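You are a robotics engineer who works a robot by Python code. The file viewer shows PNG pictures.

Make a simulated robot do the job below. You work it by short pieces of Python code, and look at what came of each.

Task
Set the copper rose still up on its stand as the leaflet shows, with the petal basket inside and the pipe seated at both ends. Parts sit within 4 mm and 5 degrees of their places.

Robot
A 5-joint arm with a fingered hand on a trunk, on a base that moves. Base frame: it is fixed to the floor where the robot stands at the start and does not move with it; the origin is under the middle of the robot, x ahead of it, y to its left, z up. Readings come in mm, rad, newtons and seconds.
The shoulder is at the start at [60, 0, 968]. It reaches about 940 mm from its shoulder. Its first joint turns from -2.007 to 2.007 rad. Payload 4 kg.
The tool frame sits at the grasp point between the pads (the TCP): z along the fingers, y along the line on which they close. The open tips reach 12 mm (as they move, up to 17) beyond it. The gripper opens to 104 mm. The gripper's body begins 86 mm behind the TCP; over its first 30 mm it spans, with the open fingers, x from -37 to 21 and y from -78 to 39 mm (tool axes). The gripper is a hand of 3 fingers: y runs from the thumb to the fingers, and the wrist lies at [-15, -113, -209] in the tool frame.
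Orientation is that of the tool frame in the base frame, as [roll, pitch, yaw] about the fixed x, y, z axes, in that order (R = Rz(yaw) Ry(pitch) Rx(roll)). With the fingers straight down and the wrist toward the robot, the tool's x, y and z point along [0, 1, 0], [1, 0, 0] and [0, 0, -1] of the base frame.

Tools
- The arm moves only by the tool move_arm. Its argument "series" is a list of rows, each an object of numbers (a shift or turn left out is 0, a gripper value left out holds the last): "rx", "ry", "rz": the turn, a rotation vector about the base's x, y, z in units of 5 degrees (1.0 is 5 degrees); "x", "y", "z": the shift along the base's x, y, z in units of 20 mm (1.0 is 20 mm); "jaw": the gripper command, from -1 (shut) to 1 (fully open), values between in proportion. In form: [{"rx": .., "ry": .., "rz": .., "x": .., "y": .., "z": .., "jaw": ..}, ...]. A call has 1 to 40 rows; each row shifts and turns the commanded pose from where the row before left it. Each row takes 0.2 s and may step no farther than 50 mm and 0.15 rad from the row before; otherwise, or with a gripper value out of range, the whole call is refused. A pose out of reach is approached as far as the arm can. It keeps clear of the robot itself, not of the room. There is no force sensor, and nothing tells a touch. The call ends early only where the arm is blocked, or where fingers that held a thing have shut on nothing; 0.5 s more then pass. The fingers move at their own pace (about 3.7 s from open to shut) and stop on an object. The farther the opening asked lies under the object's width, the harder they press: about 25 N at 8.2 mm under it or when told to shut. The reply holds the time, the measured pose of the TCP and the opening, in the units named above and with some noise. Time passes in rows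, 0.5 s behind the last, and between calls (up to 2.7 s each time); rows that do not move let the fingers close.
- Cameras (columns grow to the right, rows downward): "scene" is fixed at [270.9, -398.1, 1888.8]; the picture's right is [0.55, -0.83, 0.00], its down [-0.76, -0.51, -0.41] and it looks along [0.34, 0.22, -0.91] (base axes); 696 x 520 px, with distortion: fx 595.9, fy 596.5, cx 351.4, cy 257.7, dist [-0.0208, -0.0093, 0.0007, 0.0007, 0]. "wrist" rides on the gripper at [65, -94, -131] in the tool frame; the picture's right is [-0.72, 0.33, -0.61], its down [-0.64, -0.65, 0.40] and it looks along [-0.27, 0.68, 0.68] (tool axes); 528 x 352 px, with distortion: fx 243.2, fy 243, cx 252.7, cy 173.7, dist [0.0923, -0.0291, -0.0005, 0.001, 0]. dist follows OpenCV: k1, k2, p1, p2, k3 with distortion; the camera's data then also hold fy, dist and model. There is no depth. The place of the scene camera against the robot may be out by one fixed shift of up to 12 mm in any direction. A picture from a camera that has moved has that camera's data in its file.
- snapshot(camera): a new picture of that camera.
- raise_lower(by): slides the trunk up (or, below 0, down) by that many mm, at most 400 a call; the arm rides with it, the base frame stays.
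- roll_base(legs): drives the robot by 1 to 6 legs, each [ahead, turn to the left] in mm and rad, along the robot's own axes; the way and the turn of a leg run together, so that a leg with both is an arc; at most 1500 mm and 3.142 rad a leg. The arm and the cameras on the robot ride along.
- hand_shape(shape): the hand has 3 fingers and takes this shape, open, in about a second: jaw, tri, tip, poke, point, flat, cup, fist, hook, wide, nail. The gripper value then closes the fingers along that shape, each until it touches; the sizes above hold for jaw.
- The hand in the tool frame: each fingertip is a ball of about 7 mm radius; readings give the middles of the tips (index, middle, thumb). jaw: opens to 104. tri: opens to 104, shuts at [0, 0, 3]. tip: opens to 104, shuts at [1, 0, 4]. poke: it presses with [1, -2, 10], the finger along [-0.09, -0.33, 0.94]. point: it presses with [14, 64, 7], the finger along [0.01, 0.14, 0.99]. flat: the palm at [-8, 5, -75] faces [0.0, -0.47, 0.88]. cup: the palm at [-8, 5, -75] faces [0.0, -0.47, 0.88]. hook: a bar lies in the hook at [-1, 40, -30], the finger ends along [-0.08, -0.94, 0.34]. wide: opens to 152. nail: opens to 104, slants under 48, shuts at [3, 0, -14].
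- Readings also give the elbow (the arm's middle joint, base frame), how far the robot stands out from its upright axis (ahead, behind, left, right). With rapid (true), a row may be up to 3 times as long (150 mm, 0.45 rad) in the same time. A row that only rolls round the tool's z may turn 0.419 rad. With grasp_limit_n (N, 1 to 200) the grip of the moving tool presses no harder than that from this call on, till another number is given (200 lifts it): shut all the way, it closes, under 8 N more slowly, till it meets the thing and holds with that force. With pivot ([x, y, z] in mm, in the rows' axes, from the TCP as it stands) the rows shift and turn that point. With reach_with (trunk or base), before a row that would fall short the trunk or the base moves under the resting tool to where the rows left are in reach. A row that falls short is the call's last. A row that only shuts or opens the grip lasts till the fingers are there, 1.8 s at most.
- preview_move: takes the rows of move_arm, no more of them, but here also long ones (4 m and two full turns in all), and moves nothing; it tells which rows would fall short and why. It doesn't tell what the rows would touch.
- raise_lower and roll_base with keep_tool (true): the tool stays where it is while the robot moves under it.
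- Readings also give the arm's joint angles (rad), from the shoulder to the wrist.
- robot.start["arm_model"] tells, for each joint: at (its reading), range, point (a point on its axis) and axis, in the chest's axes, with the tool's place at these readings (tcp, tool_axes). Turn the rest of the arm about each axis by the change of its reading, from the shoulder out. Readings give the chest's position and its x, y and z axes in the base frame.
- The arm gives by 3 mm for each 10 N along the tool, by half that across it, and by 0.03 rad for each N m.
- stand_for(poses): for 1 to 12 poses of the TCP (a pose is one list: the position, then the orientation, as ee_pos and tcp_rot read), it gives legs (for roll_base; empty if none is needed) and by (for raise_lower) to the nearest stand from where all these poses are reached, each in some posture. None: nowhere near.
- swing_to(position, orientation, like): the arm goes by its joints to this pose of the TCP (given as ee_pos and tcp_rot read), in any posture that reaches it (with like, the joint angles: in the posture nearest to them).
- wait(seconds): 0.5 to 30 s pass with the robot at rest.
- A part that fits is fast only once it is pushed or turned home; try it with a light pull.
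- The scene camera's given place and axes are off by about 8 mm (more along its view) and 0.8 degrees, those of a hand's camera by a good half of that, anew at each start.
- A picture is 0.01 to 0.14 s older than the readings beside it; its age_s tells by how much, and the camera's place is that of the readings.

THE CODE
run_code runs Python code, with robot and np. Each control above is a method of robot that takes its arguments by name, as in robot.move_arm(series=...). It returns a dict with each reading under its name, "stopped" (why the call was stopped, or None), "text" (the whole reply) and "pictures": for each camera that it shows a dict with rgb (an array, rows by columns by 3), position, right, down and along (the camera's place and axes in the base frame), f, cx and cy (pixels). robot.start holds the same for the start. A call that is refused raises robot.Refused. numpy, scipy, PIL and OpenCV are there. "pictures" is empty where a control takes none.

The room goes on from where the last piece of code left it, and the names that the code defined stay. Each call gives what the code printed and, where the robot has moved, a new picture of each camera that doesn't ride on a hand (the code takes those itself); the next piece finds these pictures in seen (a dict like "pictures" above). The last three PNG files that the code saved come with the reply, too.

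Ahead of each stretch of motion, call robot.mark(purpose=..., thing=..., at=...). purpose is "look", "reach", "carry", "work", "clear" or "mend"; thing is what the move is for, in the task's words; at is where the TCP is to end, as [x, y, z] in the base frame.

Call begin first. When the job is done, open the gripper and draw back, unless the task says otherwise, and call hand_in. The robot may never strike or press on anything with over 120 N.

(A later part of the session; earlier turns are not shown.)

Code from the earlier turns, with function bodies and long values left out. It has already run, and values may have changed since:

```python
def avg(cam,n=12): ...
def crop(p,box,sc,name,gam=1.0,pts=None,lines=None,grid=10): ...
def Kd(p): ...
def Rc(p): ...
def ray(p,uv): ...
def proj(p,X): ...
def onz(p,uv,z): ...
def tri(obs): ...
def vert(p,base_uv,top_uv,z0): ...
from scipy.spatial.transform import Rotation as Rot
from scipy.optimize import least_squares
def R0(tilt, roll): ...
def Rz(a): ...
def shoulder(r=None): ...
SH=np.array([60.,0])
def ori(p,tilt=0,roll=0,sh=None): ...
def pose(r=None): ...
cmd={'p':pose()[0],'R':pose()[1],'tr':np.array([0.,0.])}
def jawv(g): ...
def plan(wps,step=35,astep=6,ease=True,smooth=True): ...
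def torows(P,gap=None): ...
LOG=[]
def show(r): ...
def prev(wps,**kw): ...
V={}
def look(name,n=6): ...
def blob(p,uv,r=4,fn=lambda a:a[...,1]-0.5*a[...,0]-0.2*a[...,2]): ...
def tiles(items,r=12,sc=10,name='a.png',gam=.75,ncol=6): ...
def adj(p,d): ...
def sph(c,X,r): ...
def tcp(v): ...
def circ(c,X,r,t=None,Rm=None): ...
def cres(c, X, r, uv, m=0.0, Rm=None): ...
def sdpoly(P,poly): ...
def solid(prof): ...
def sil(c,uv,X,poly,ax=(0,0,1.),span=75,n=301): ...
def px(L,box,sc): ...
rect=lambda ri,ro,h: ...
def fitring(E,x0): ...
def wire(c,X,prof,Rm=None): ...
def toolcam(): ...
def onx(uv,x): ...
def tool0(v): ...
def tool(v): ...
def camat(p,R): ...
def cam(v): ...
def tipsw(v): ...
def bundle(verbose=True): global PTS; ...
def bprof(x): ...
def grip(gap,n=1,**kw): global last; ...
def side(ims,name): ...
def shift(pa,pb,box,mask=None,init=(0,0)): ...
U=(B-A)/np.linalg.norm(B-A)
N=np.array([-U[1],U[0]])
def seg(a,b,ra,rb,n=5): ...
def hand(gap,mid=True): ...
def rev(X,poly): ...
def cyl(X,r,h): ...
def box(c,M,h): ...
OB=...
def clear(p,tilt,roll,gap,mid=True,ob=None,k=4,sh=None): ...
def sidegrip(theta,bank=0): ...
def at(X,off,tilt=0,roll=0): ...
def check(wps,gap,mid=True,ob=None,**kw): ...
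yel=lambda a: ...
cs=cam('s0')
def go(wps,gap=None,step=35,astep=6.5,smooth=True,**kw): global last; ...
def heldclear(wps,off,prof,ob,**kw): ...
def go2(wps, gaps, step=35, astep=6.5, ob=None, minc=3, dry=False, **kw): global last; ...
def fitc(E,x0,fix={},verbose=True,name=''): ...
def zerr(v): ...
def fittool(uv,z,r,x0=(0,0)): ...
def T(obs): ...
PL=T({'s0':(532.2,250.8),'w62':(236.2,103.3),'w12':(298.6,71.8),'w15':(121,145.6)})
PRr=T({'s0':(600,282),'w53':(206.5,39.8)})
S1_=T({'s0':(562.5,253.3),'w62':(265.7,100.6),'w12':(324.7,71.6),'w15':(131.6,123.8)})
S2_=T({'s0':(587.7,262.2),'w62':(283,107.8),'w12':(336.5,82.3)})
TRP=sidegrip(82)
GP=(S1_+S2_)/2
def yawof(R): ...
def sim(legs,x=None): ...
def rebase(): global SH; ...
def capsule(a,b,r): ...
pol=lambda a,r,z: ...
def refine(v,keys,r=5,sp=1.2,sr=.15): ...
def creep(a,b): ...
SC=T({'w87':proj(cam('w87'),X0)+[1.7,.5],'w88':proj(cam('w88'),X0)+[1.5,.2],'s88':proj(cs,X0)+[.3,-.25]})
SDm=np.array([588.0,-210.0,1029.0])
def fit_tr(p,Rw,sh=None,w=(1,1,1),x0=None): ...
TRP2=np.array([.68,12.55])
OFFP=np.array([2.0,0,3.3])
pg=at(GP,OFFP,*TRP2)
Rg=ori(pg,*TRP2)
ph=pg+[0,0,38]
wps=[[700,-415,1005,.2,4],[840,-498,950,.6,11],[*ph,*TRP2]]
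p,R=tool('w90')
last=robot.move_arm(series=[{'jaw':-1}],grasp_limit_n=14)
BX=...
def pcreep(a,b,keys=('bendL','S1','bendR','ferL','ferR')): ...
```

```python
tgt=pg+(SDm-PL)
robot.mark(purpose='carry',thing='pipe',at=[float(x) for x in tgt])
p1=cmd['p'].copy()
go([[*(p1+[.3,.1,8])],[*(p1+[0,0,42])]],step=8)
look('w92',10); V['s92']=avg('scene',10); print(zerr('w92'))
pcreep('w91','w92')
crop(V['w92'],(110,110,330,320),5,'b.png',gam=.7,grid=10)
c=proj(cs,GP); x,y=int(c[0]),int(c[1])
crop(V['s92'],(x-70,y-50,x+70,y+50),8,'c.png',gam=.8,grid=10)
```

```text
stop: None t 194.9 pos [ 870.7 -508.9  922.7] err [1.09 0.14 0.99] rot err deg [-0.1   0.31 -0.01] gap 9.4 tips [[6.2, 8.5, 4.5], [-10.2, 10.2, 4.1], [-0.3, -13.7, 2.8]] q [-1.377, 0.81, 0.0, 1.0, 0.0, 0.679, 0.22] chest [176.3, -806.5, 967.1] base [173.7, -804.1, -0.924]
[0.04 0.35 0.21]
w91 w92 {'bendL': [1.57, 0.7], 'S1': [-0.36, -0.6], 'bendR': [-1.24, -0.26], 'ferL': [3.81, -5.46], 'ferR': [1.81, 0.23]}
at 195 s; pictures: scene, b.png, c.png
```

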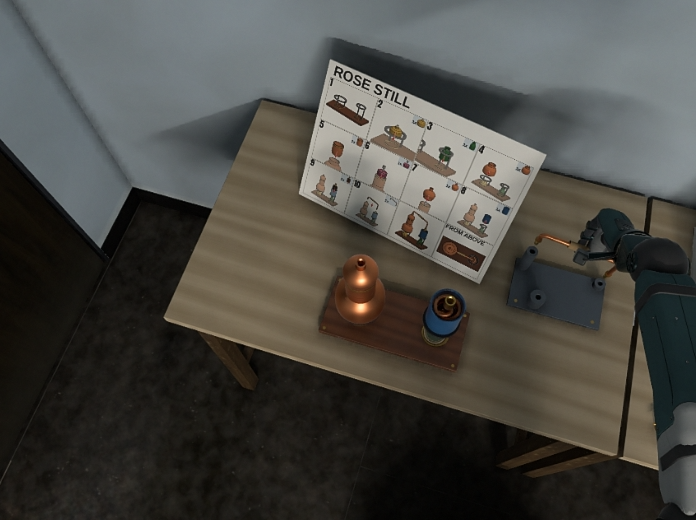

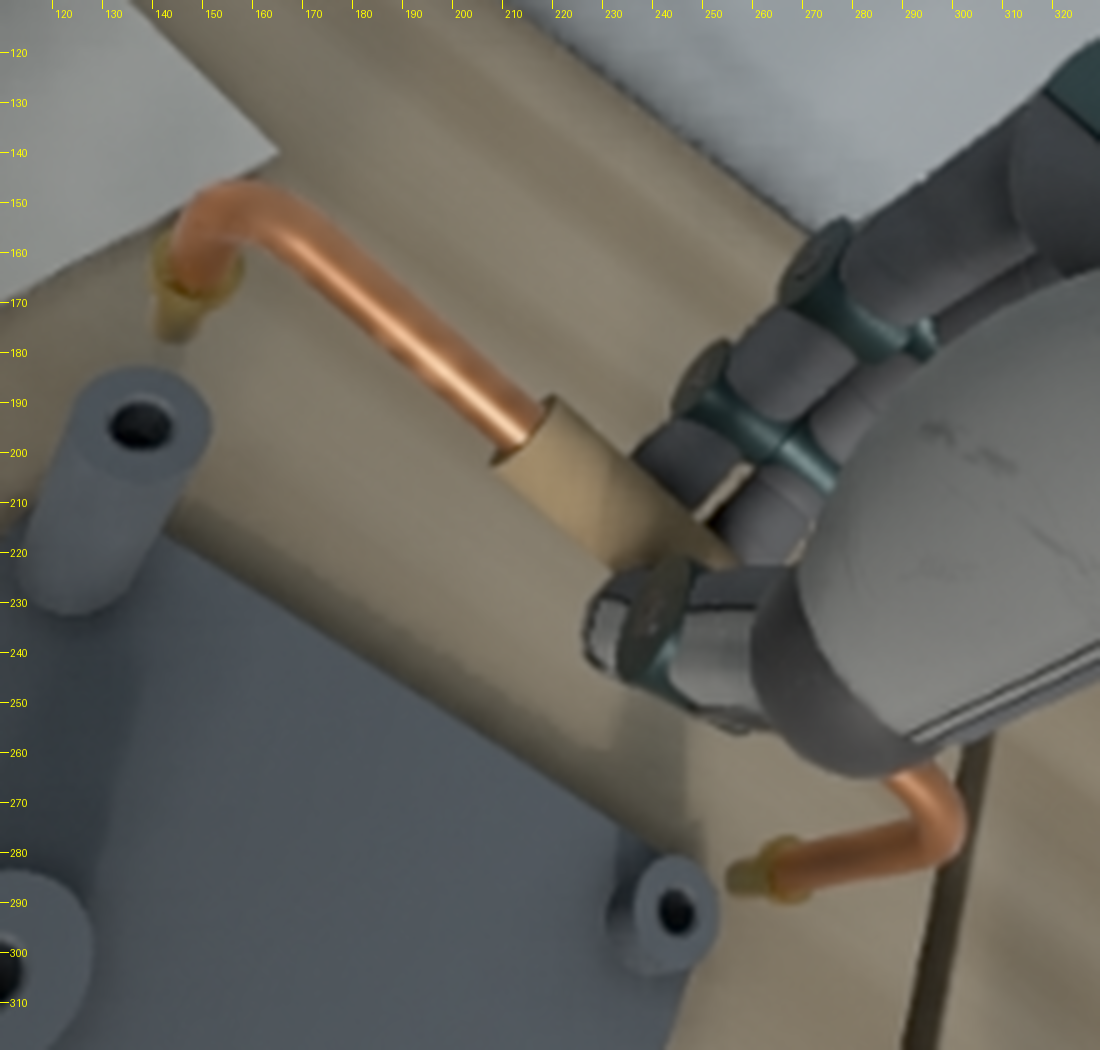

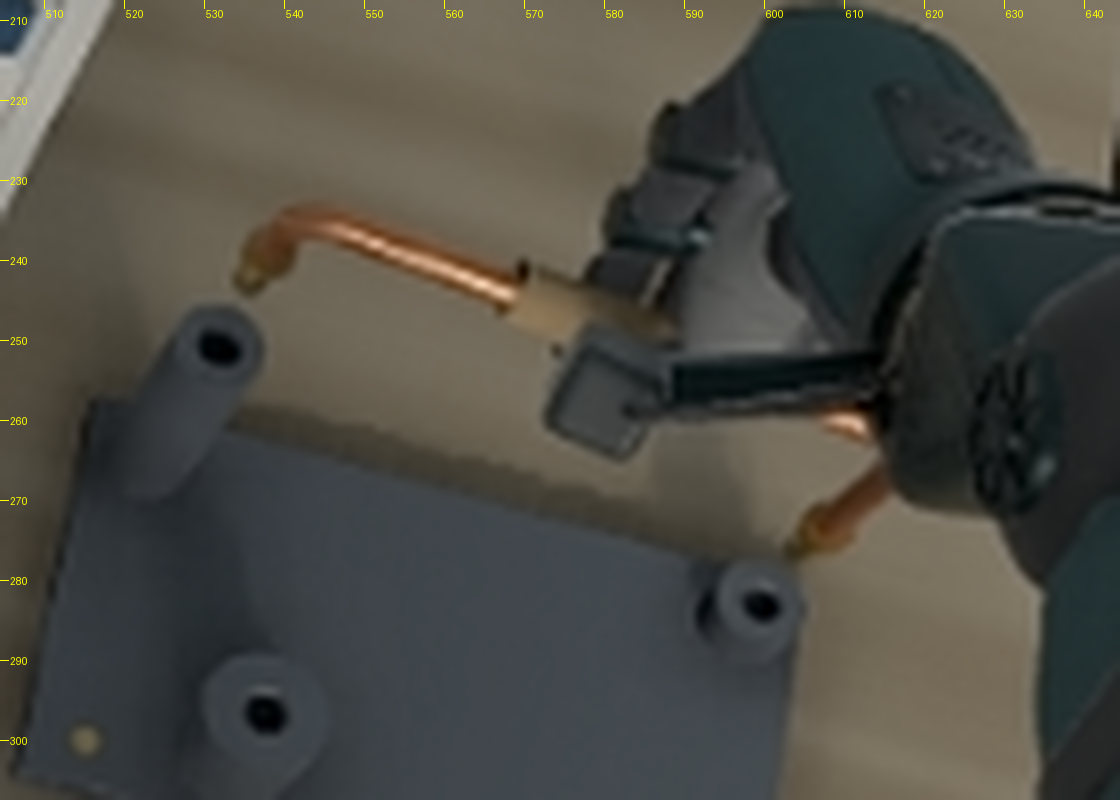

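```python
p91,R91=tool('w91'); print(p91,yawof(R91))
mid_h=(PL+PRr)/2; mid_s=(SDm+SC)/2
tgt=p91+(mid_s-mid_h); print(tgt)
h=last['robot x, y, heading'][2]; hv=np.array([np.cos(h),np.sin(h)])
yw=yawof(cmd['R'])+0.1; print(yw)
from scipy.optimize import brentq
s_=brentq(lambda s:yawof(ori(tgt,*TRP2,sh=SH+s*hv))-yw,-500,-100); print(s_)
pre=tgt+[0,0,48]-np.r_[s_*hv,0]; print(pre)
wps=[[855,-515,985],[*pre]]
P=plan(wps); rows,_,_=torows(P); print(robot.preview_move(series=rows)['text'])
check(wps,10)
print(heldclear(wps,R91.T@(PL-p91),[(7,0),(5,-17),(5,25)],{k:OB[k] for k in('leaflet','tub','dome')}))
# during drive
for nm,X in(('L',PL),('R',PRr)):
    Q=np.array([X-p91+pre+np.r_[t*hv,0]+[0,0,dz] for t in np.linspace(0,s_*1.1,60) for dz in(-17,0,25)]); print(nm,{k:round(float(OB[k](Q).min()),1) for k in('leaflet','tub','dome')})
print(min(clear(pre+np.r_[t*hv,0],*TRP2,10,sh=SH+t*hv,k=1)[0] for t in np.linspace(0,s_*1.1,40)))
print(sim([[s_,0]])[-1])
print([(np.round(l[1]['robot x, y, heading'],3).tolist()) for i,l in enumerate(LOG) if i==0 or np.abs(np.array(l[1]['robot x, y, heading'])-LOG[i-1][1]['robot x, y, heading']).max()>3])
```

```text
[ 870.64 -509.21  878.45] 15.997352302170837
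[ 610.24 -286.93 1047.32]
16.09034415978406
-318.05371663499653
[ 801.91 -540.74 1095.32]
every row is in reach
fingertips at the last pose, as now bent (base frame): [[810.0, -532.0, 1091.0], [815.0, -547.0, 1089.0], [789.0, -544.0, 1092.0]]
(34.7, 'index', 'pipe') [869.0, -509.0, 926.0, 1.0, 13.0]
(132.7, 'index', 'leaflet') [841.0, -522.0, 1024.0, 1.0, 13.0]
[((50.7, [869.0, -509.0, 925.0]), 'leaflet'), ((179.0, [835.0, -524.0, 1038.0]), 'tub'), ((291.6, [816.0, -534.0, 1074.0]), 'dome')]
L {'leaflet': 152.0, 'tub': 114.6, 'dome': 31.5}
R {'leaflet': 177.9, 'tub': 56.8, 'dome': 93.8}
(65.4, 'index', 'dome')
[ -17.97 -550.29   -0.92]
[[-0.7, -0.4, 0.002], [173.7, -804.1, -0.924]]
at 195 s; pictures: scene
```

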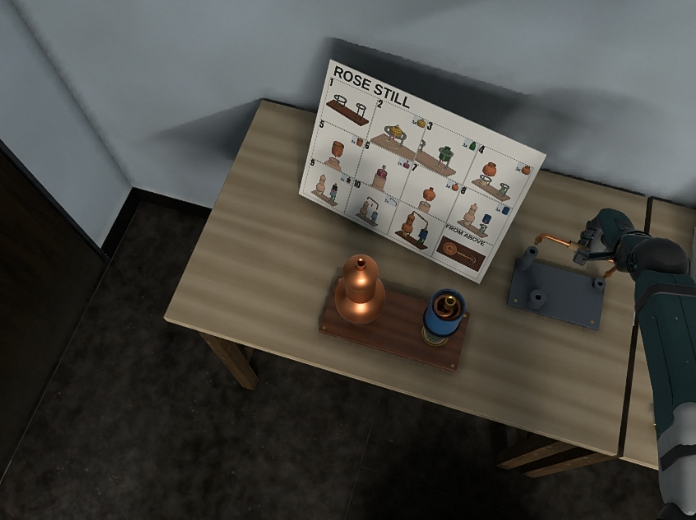

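```python
go(wps,step=28)
last=robot.roll_base(legs=[[float(s_),0]]); show(last)
rebase()
look('w93',10); V['s93']=avg('scene',10)
pcreep('w92','w93'); print(yawof(tool('w93')[1]),yawof(ori(tgt,*TRP2)))
crop(V['w93'],(0,0,528,352),2,'a.png',gam=.8,grid=50,pts=[proj(cam('w93'),x) for x in (SDm,SC,*PTS.values())])
crop(V['w93'],(110,110,330,320),5,'b.png',gam=.7,grid=10)
c=proj(cs,tgt); x,y=int(c[0]),int(c[1])
crop(V['s93'],(x-80,y-50,x+80,y+70),7,'c.png',gam=.8,grid=10)
```

```text
stop: None t 196.9 pos [ 800.  -540.6 1092.5] err [-1.91  0.14 -2.82] rot err deg [-0.1   0.31 -0.11] gap 9.4 tips [[6.2, 8.5, 4.5], [-10.2, 10.2, 4.1], [-0.3, -13.7, 2.8]] q [-1.377, 0.499, 0.0, 1.035, 0.0, 0.955, 0.22] chest [176.1, -806.6, 967.1] base [173.7, -804.1, -0.924]
stop: None t 199.0 pos [ 611.3 -291.  1092.5] err [-190.61  249.74   -2.82] rot err deg [ 0.06  0.36 -0.51] gap 9.4 tips [[6.2, 8.5, 4.5], [-10.2, 10.2, 4.1], [-0.3, -13.7, 2.8]] q [-1.377, 0.499, 0.0, 1.035, 0.0, 0.955, 0.22] chest [-15.2, -552.2, 967.4] base [-16.0, -553.7, -0.926]
SH [  20.74 -600.25] p [ 610.79 -290.97 1092.8 ] [ 611.3 -291.  1092.5] rot vs ideal [-0.04  0.36 -0.14]
w92 w93 {'bendL': [-0.86, 0.22], 'S1': [-0.12, -0.04], 'bendR': [0.63, 0.89], 'ferL': [-1.9, 0.9], 'ferR': [-0.3, 0.75]}
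15.649718346661315 16.072562631121517
at 199 s; pictures: scene, a.png, b.png, c.png
```

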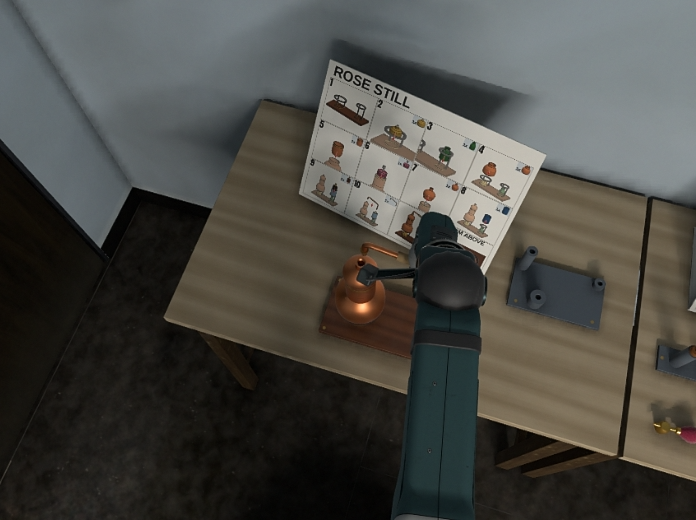

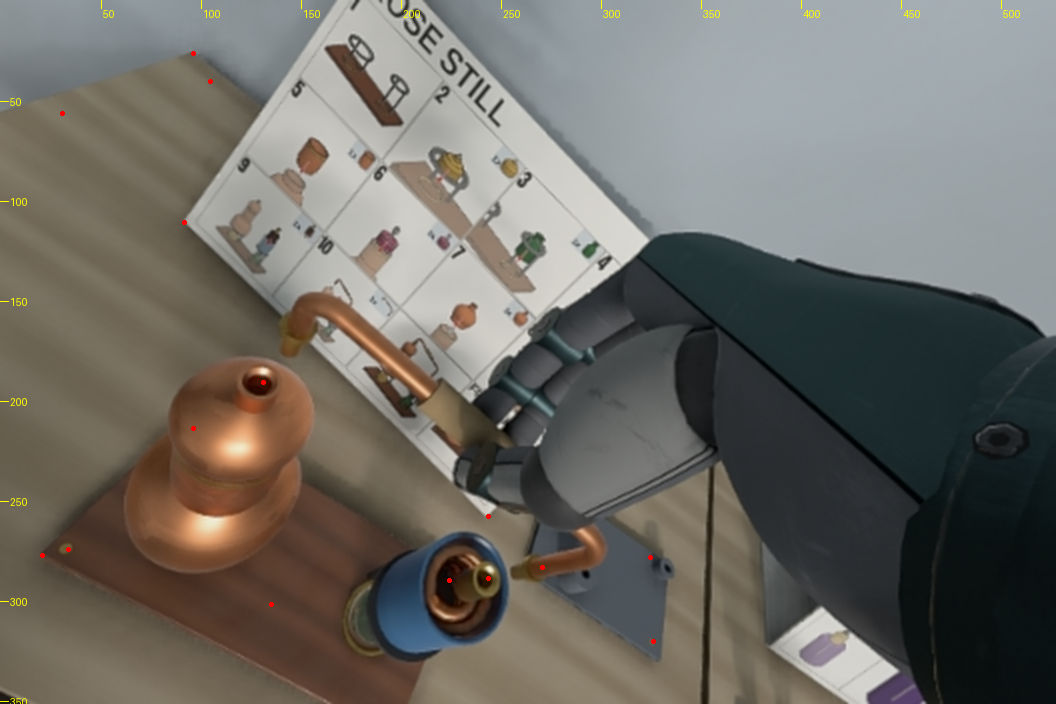

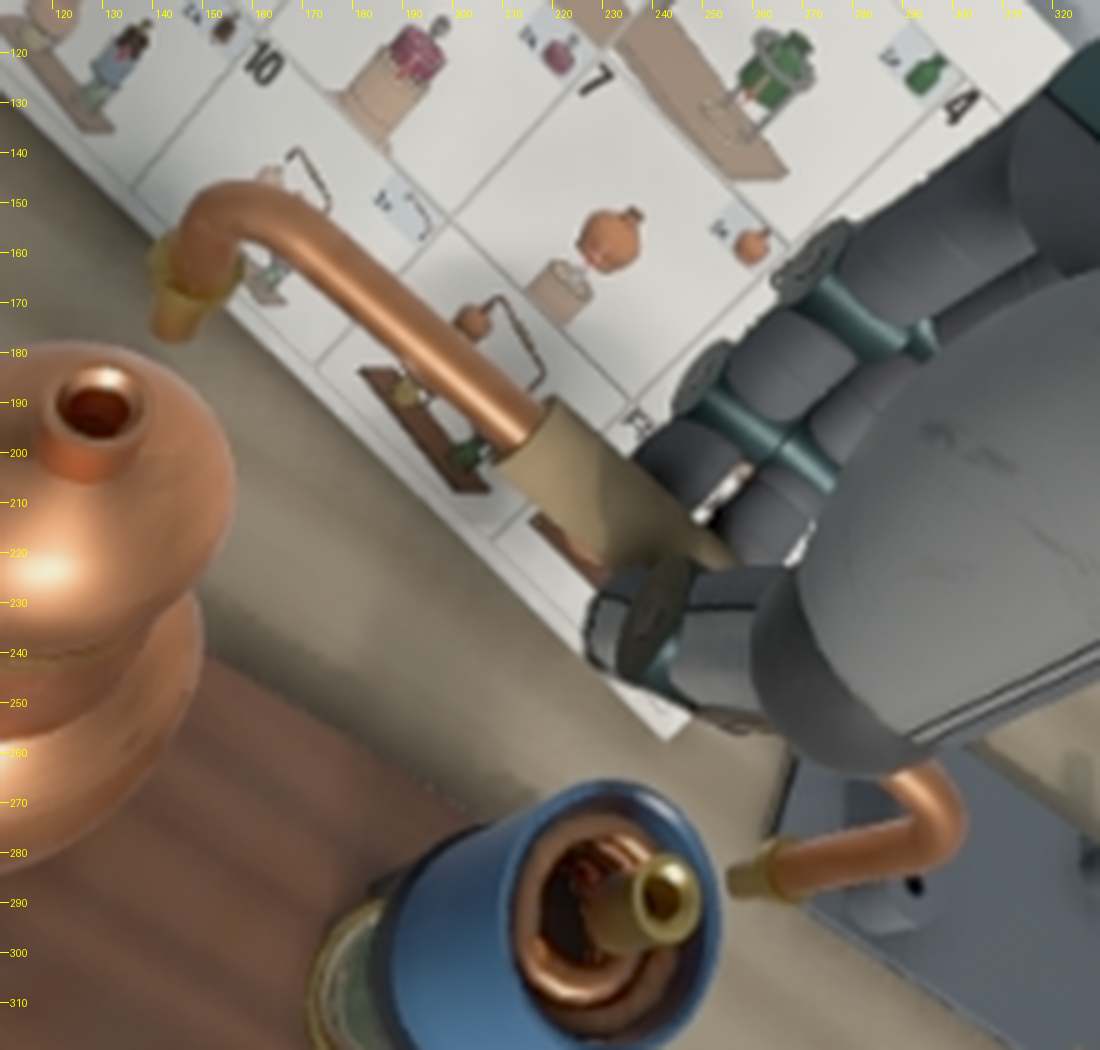

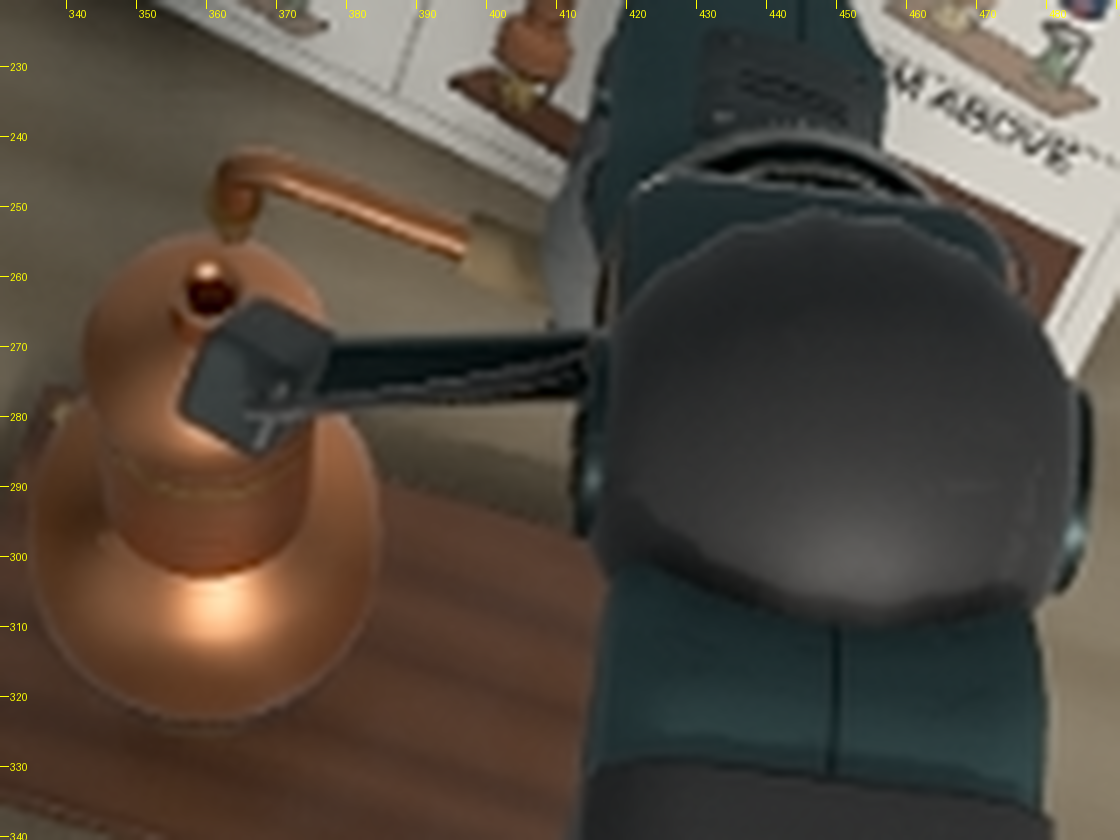

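```python
bL=(114,150,164,210); bR=(226,268,280,308)
side([crop(V['w92'],bL,14,None,gam=.7,grid=5),crop(V['w93'],bL,14,None,gam=.7,grid=5)],'a.png')
side([crop(V['w92'],bR,14,None,gam=.7,grid=5),crop(V['w93'],bR,14,None,gam=.7,grid=5)],'b.png')
bS=(348,238,378,272)
crop(V['s93'],bS,24,'c.png',gam=.7,grid=5)
```

```text
at 199 s; pictures: a.png, b.png, c.png
```

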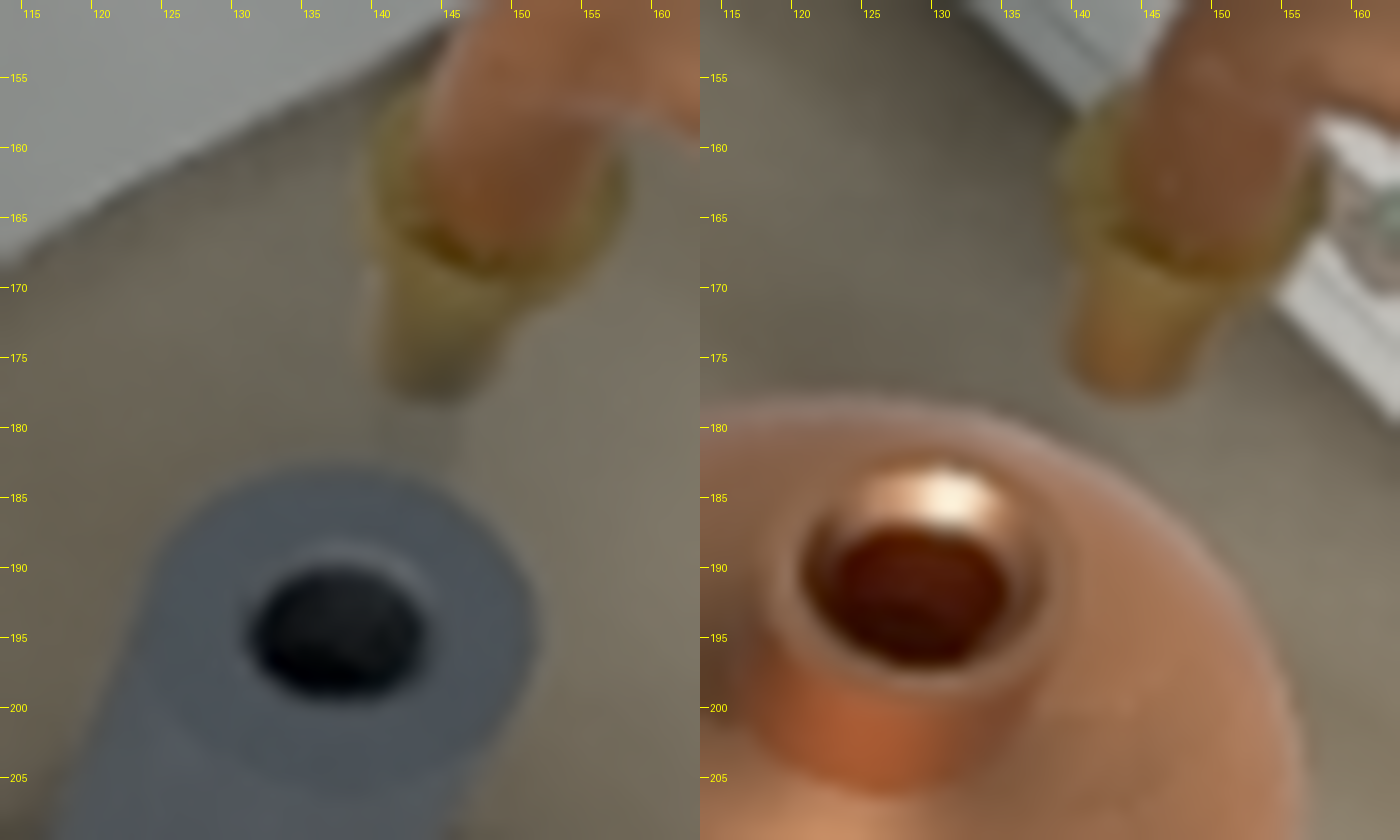

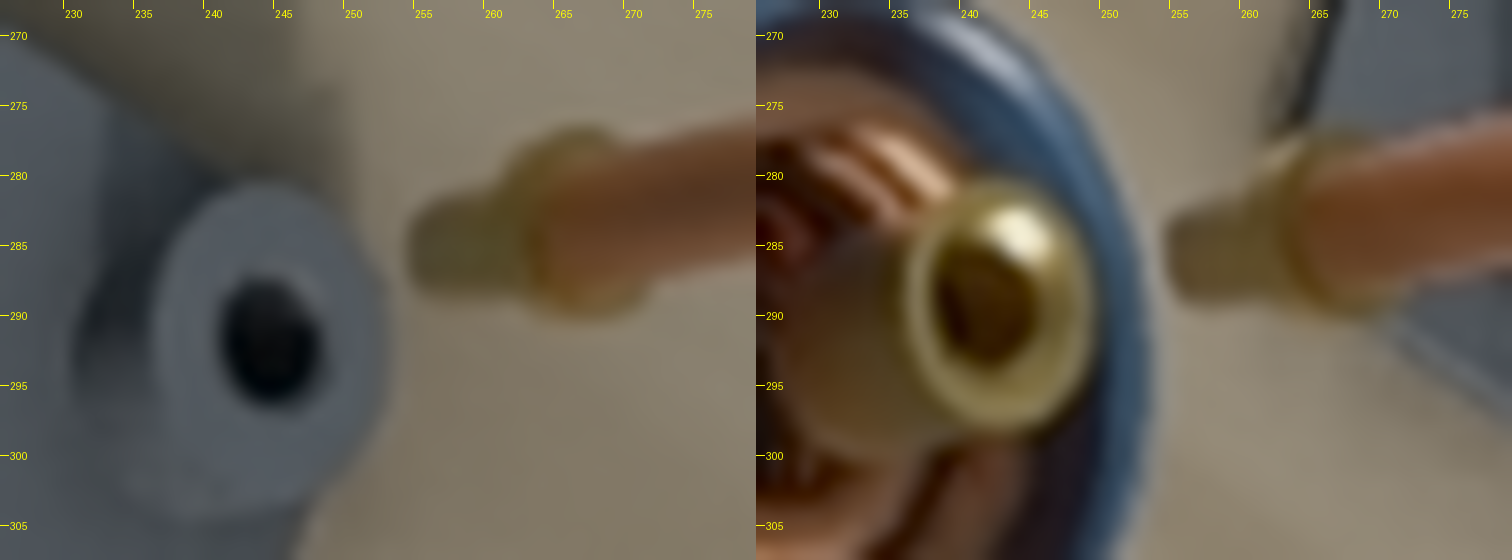

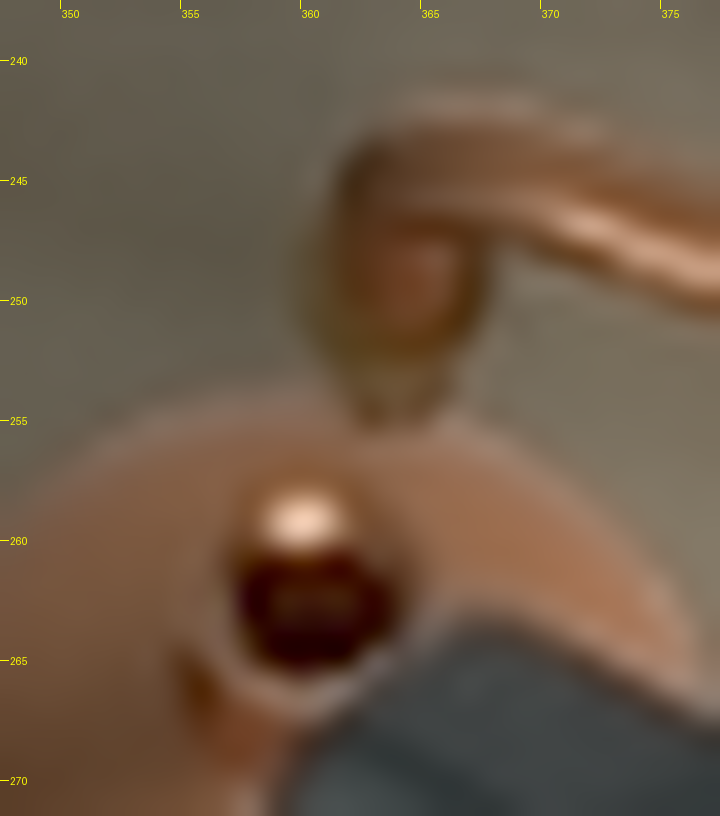

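```python
HL=T({'w92':(137.6,194.5),'w91':(146.3,168.0),'s92':(532.0,250.6),'w88':(307.0,285.0)})
HR=T({'w92':(244.9,291.9),'w91':(264.3,283.8),'s92':(599.7,283.0)})
for v,a,b in(('w92',(137.6,194.5),(244.9,291.9)),('w91',(146.3,168.0),(264.3,283.8))):
    for zl in(857,859):
        A_=onz(cam(v),np.array(a),zl);B_=onz(cam(v),np.array(b),zl-55); print(v,zl,A_,B_,np.linalg.norm((A_-B_)[:2]),np.degrees(np.arctan2(*(B_-A_)[1::-1])))
for zl in(1027,1029,1031):
    A_=onz(cam('w93'),np.array((129.4,190.2)),zl);B_=onz(cam('w93'),np.array((242.8,289.1)),zl-55); print(zl,A_,B_,np.linalg.norm((A_-B_)[:2]),np.degrees(np.arctan2(*(B_-A_)[1::-1])))
print(tool('w91'),tool('w92'),tool('w93'))
for zl in(1072,1074,1076):
  for nm,a,b,dz in(('fer',(148.7,163.8),(266.1,283.7),0),('tip',(144.2,174.6),(257.4,286.1),-16)):
    A_=onz(cam('w93'),np.array(a),zl+dz);B_=onz(cam('w93'),np.array(b),zl-55+dz); print(nm,zl,A_,B_,np.linalg.norm((A_-B_)[:2]),np.degrees(np.arctan2(*(B_-A_)[1::-1])))
print('scene',onz(cs,np.array((360.2,262.0)),1029),onz(cs,np.array((363.8,249.0)),1075),onz(cs,np.array((364.1,253.5)),1059))
```

```text
[ 848.38 -433.08  858.75] [[-0.1, -1.0], [1.0, 0.4], [-0.3, 0.4], [0.1, 0.1]]
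[ 893.72 -578.74  795.66] [[0.1, -1.2], [0.5, 0.9], [-0.3, 0.3]]
w92 857 [ 848.63 -433.36  857.  ] [ 889.58 -577.34  802.  ] 149.68653476915551 -74.12240357680913
w92 859 [ 847.78 -433.91  859.  ] [ 888.6  -576.68  804.  ] 148.4958378707283 -74.04524586425633
w91 857 [ 848.95 -431.88  857.  ] [ 890.27 -575.36  802.  ] 149.30611623577664 -73.93412980763078
w91 859 [ 847.89 -432.59  859.  ] [ 889.1 -574.6  804. ] 147.86323624309318 -73.81754057006543
1027 [ 588.12 -208.1  1027.  ] [ 631.15 -356.04  972.  ] 154.06127508090321 -73.78462970516496
1029 [ 587.3  -208.71 1029.  ] [ 630.17 -355.41  974.  ] 152.83056337881192 -73.71013979494218
1031 [ 586.48 -209.32 1031.  ] [ 629.19 -354.78  976.  ] 151.60011419172153 -73.63444057323257
(array([ 870.64, -509.21,  878.45]), array([[-0.27,  0.96, -0.04],
       [ 0.95,  0.28,  0.12],
       [ 0.13, -0.  , -0.99]])) (array([ 869.63, -508.81,  921.64]), array([[-0.27,  0.96, -0.04],
       [ 0.95,  0.28,  0.13],
       [ 0.13, -0.  , -0.99]])) (array([ 610.79, -290.97, 1092.8 ]), array([[-0.27,  0.96, -0.04],
       [ 0.95,  0.27,  0.13],
       [ 0.13, -0.  , -0.99]]))
fer 1072 [ 592.99 -211.62 1072.  ] [ 631.06 -358.24 1017.  ] 151.48068594040546 -75.44360810042788
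tip 1072 [ 592.73 -211.89 1056.  ] [ 631.04 -357.87 1001.  ] 150.91545173748054 -75.29506923909648
fer 1074 [ 591.88 -212.35 1074.  ] [ 629.89 -357.46 1019.  ] 150.00427461800527 -75.32447889293422
tip 1074 [ 591.72 -212.56 1058.  ] [ 629.94 -357.15 1003.  ] 149.55329861617045 -75.19364600150202
fer 1076 [ 590.78 -213.08 1076.  ] [ 628.71 -356.69 1021.  ] 148.5285246634589 -75.20298186312418
tip 1076 [ 590.72 -213.23 1060.  ] [ 628.85 -356.43 1005.  ] 148.191622734283 -75.0903585569597
scene [ 588.38 -208.87 1029.  ] [ 592.11 -212.1  1075.  ] [ 592.35 -212.87 1059.  ]
at 199 s; pictures: none, as the robot has not moved
```

```python
p,R=tool('w93'); c_=cam('w93')
tL=R.T@(onz(c_,np.array((144.2,174.6)),1057.5)-p); tR=R.T@(onz(c_,np.array((257.4,286.1)),1002.5)-p)
fL=R.T@(onz(c_,np.array((148.7,163.8)),1073.7)-p); fR=R.T@(onz(c_,np.array((266.1,283.7)),1018.7)-p)
sD=onz(c_,np.array((129.4,190.2)),1029.5); sC=onz(c_,np.array((242.8,289.1)),975)
print(tL,tR,fL,fR,sD,sC)
def solve(v,sD,sC,dz,tilt=None,a=None,b=None):
    a=tL if a is None else a; b=tR if b is None else b
    p,R=tool(v); c0=V[v]['cmd']; tilt=c0['tr'][0] if tilt is None else tilt
    def pos(x):
        pc=c0['p']+[x[0],x[1],dz]; Rn=ori(pc,tilt,x[2])@c0['R'].T@R; pn=p+[x[0],x[1],dz]; return pc,pn+Rn@a,pn+Rn@b
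    s=least_squares(lambda x:np.r_[(pos(x)[1]-sD)[:2],(pos(x)[2]-sC)[:2]]@np.array([[N[0],0,U[0]],[N[1],0,U[1]],[0,N[0],U[0]],[0,N[1],U[1]]]),[0,0,c0['tr'][1]])
    pc,A_,B_=pos(s.x); print('d',s.x,'L-sD',A_-sD,'R-sC',B_-sC); return [*pc,tilt,s.x[2]]
U=np.array([0.2735,-0.9619,0]); N=np.array([0.9619,0.2735,0])
q=solve('w93',sD,sC,-20,tilt=.4); print(q)
go([q],step=8)
look('w94',10); V['s94']=avg('scene',10); print(zerr('w94'))
p,R=tool('w94'); c_=cam('w94')
bL=(120,150,164,200); bR=(234,268,280,304)
L_=[circ(c_,sD,8.5),circ(c_,sC,8.5)]
side([crop(V['w94'],bL,16,None,gam=.7,grid=5,lines=L_),crop(V['w94'],bR,16,None,gam=.7,grid=5,lines=L_)],'a.png')
side([crop(V['w94'],bL,16,None,gam=.7,grid=5),crop(V['w94'],bR,16,None,gam=.7,grid=5)],'b.png')
crop(V['s94'],bS,24,'c.png',gam=.7,grid=5)
```

```text
[75.3   3.21 45.75] [-80.58   1.15  80.26] [77.59  3.26 29.72] [-78.61   0.88  64.18] [ 587.09 -208.87 1029.5 ] [ 629.68 -355.09  975.  ]
d [-2.67  3.8  11.23] L-sD [ 0.22 -0.78  6.81] R-sC [-0.22  0.78  8.52]
[np.float64(608.122900684682), np.float64(-287.1639380177868), np.float64(1073.4048648815506), 0.4, np.float64(11.22703161087739)]
stop: None t 200.1 pos [ 609.6 -285.2 1071.2] err [ 1.48  1.96 -2.2 ] rot err deg [-0.13  0.51 -0.2 ] gap 9.4 tips [[6.2, 8.5, 4.5], [-10.2, 10.2, 4.1], [-0.3, -13.7, 2.8]] q [-1.384, 0.503, 0.0, 1.084, 0.0, 0.913, 0.199] chest [-15.1, -552.1, 967.4] base [-15.9, -553.9, -0.926]
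[ 1.2   1.38 -1.28]
at 200 s; pictures: scene, a.png, b.png, c.png
```

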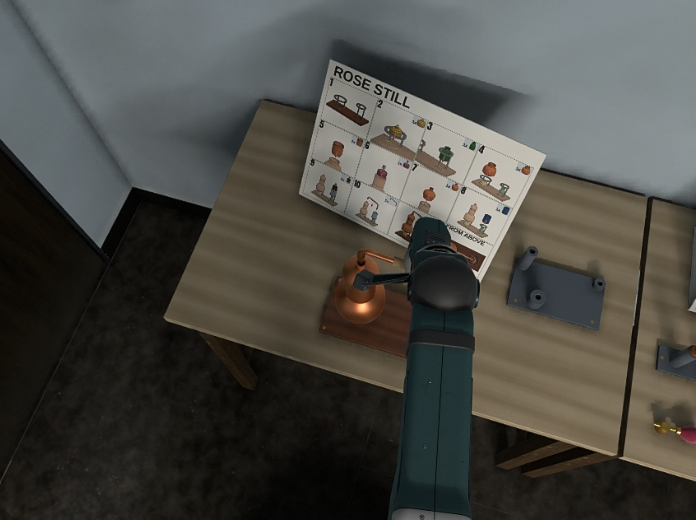

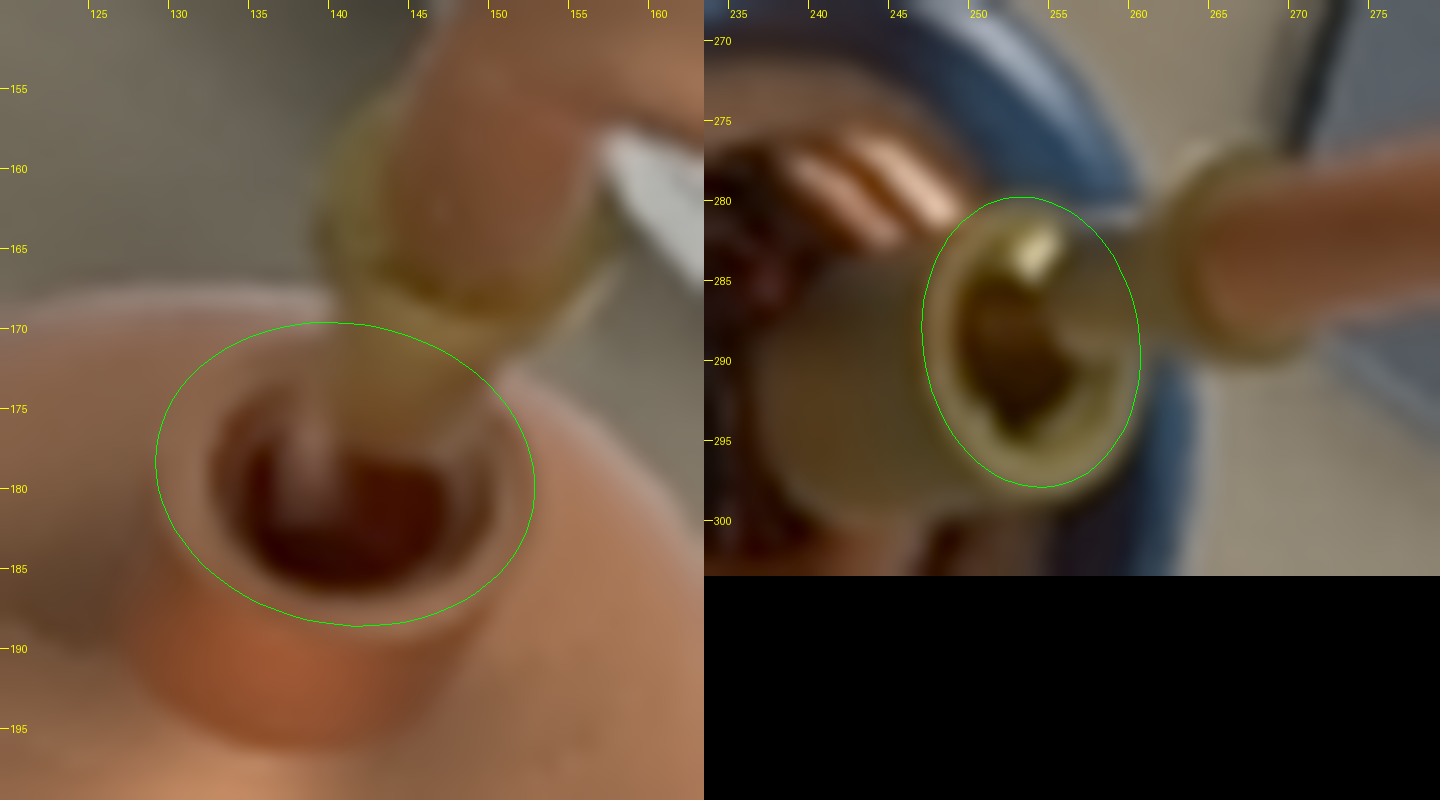

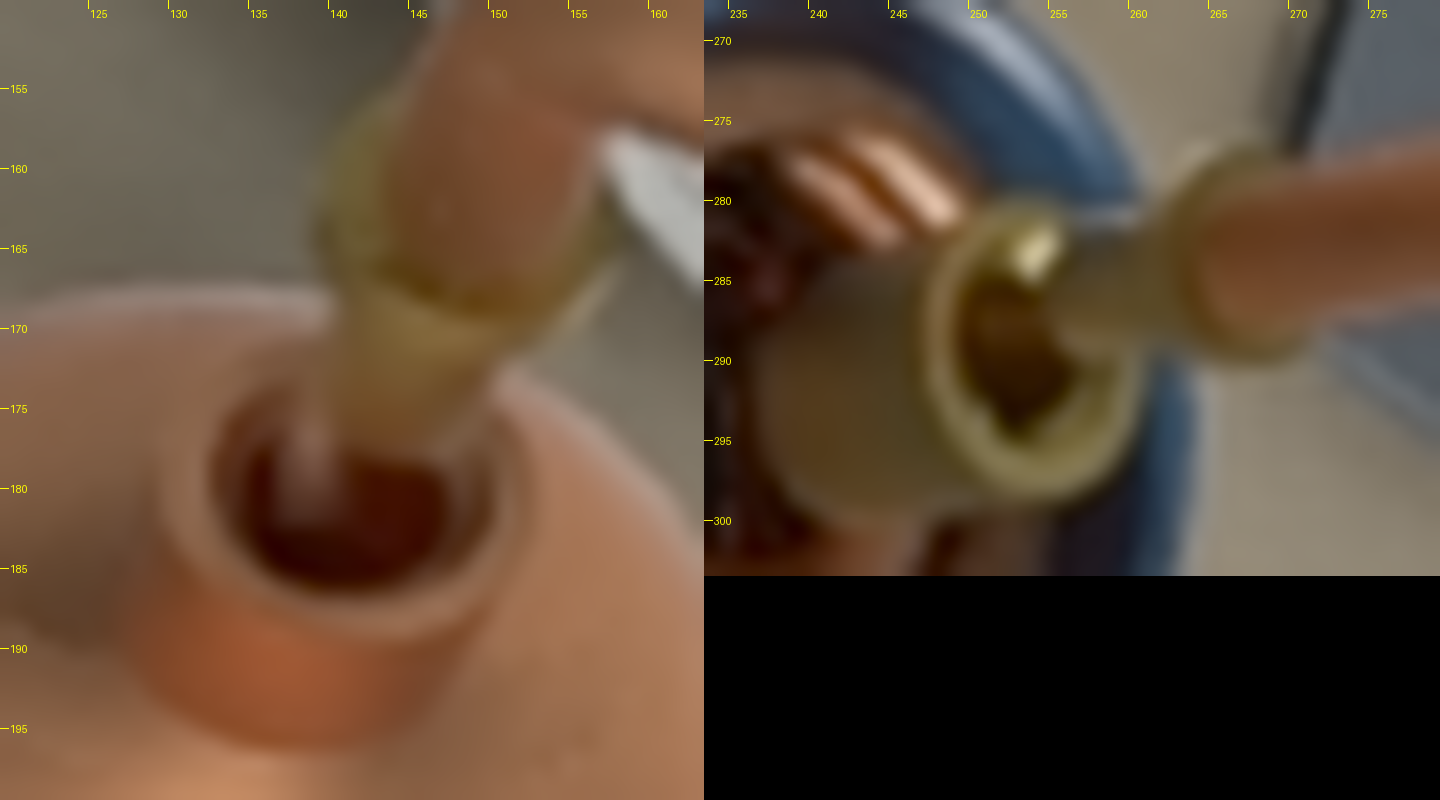

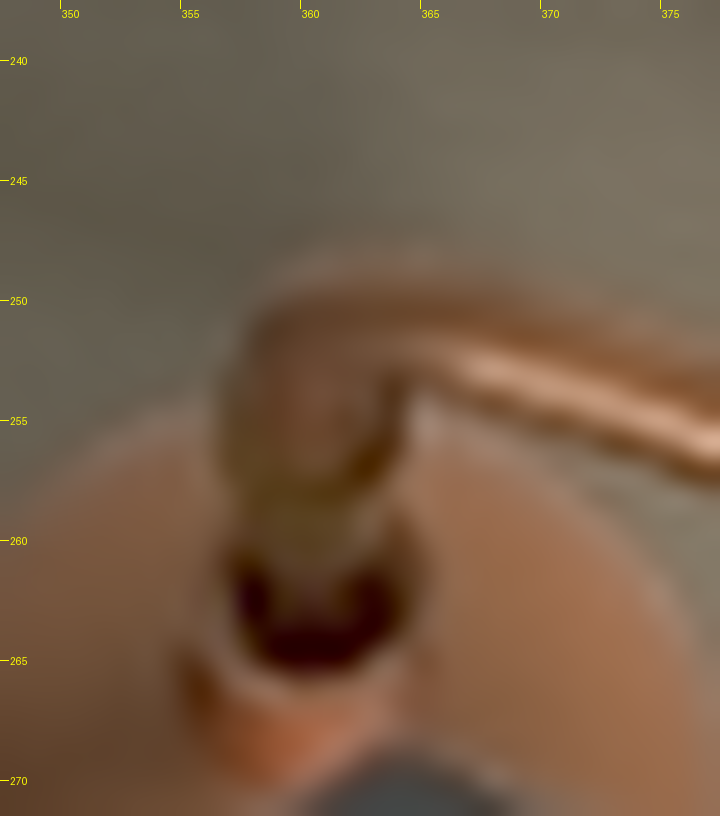

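```python
p,R=tool('w94'); c_=cam('w94')
sD2=onz(c_,np.array((141.5,179.4)),1029.5); sC2=onz(c_,np.array((254.2,289.25)),975)
print(sD2,sC2,'now',p+R@tL-sD2,p+R@tR-sC2)
q=solve('w94',sD2,sC2,-2); print(q)
print('scene',onz(cs,np.array((360.5,262.2)),1029),onz(cs,np.array((360.5,255.6)),1029+21.5))
T({'w93':(129.4,190.2),'w94':(141.5,179.4)});T({'w93':(242.8,289.1),'w94':(254.2,289.25)})
```

```text
[ 586.92 -209.2  1029.5 ] [ 629.43 -355.57  975.  ] now [1.2  0.44 6.27] [0.6  2.01 8.14]
d [-0.94 -1.15 11.1 ] L-sD [ 0.22 -0.77  4.17] R-sC [-0.22  0.77  6.23]
[np.float64(607.1867511938021), np.float64(-288.3121566203095), np.float64(1071.4048648815506), np.float64(0.4), np.float64(11.102147291281229)]
scene [ 588.35 -209.45 1029.  ] [ 589.67 -208.22 1050.5 ]
[ 588.43 -208.03 1026.27] [[0.1, 0.1], [-0.1, -0.1]]
[ 628.3  -354.51  977.44] [[0.0, 0.3], [-0.0, -0.3]]
at 200 s; pictures: none, as the robot has not moved
```

```python
q=np.array(q); q2=q.copy(); q2[2]=1059.5
go([list(q),list(q2)],step=2.6,smooth=False)
look('w95',10); V['s95']=avg('scene',10); print(zerr('w95')); pcreep('w94','w95',('S1',))
def views(v,s):
    side([crop(V[v],bL,14,None,gam=.7,grid=5),crop(V[v],bR,16,None,gam=.7,grid=5)],'a.png')
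    crop(V[v],(110,110,330,320),5,'b.png',gam=.7,grid=10)
    side([crop(V['s94'],(340,238,385,295),14,None,gam=.7,grid=5),crop(V[s],(340,238,385,295),14,None,gam=.7,grid=5)],'c.png')
views('w95','s95')
print('dome shift',shift(V['s94'],V['s95'],(340,258,354,280))[0][:2])
```

```text
stop: None t 201.8 pos [ 606.8 -287.9 1058.3] err [-0.39  0.41 -1.2 ] rot err deg [-0.03  0.44 -0.26] gap 9.3 tips [[6.2, 8.5, 4.5], [-10.2, 10.2, 4.1], [0.6, -13.5, 1.6]] q [-1.384, 0.489, 0.0, 1.143, 0.0, 0.864, 0.199] chest [-15.2, -552.1, 967.4] base [-15.9, -553.9, -0.926]
[ 0.44  1.22 -1.89]
w94 w95 {'S1': [-0.19, -0.01]}
dome shift [ 0.09 -0.  ]
at 202 s; pictures: scene, a.png, b.png, c.png
```

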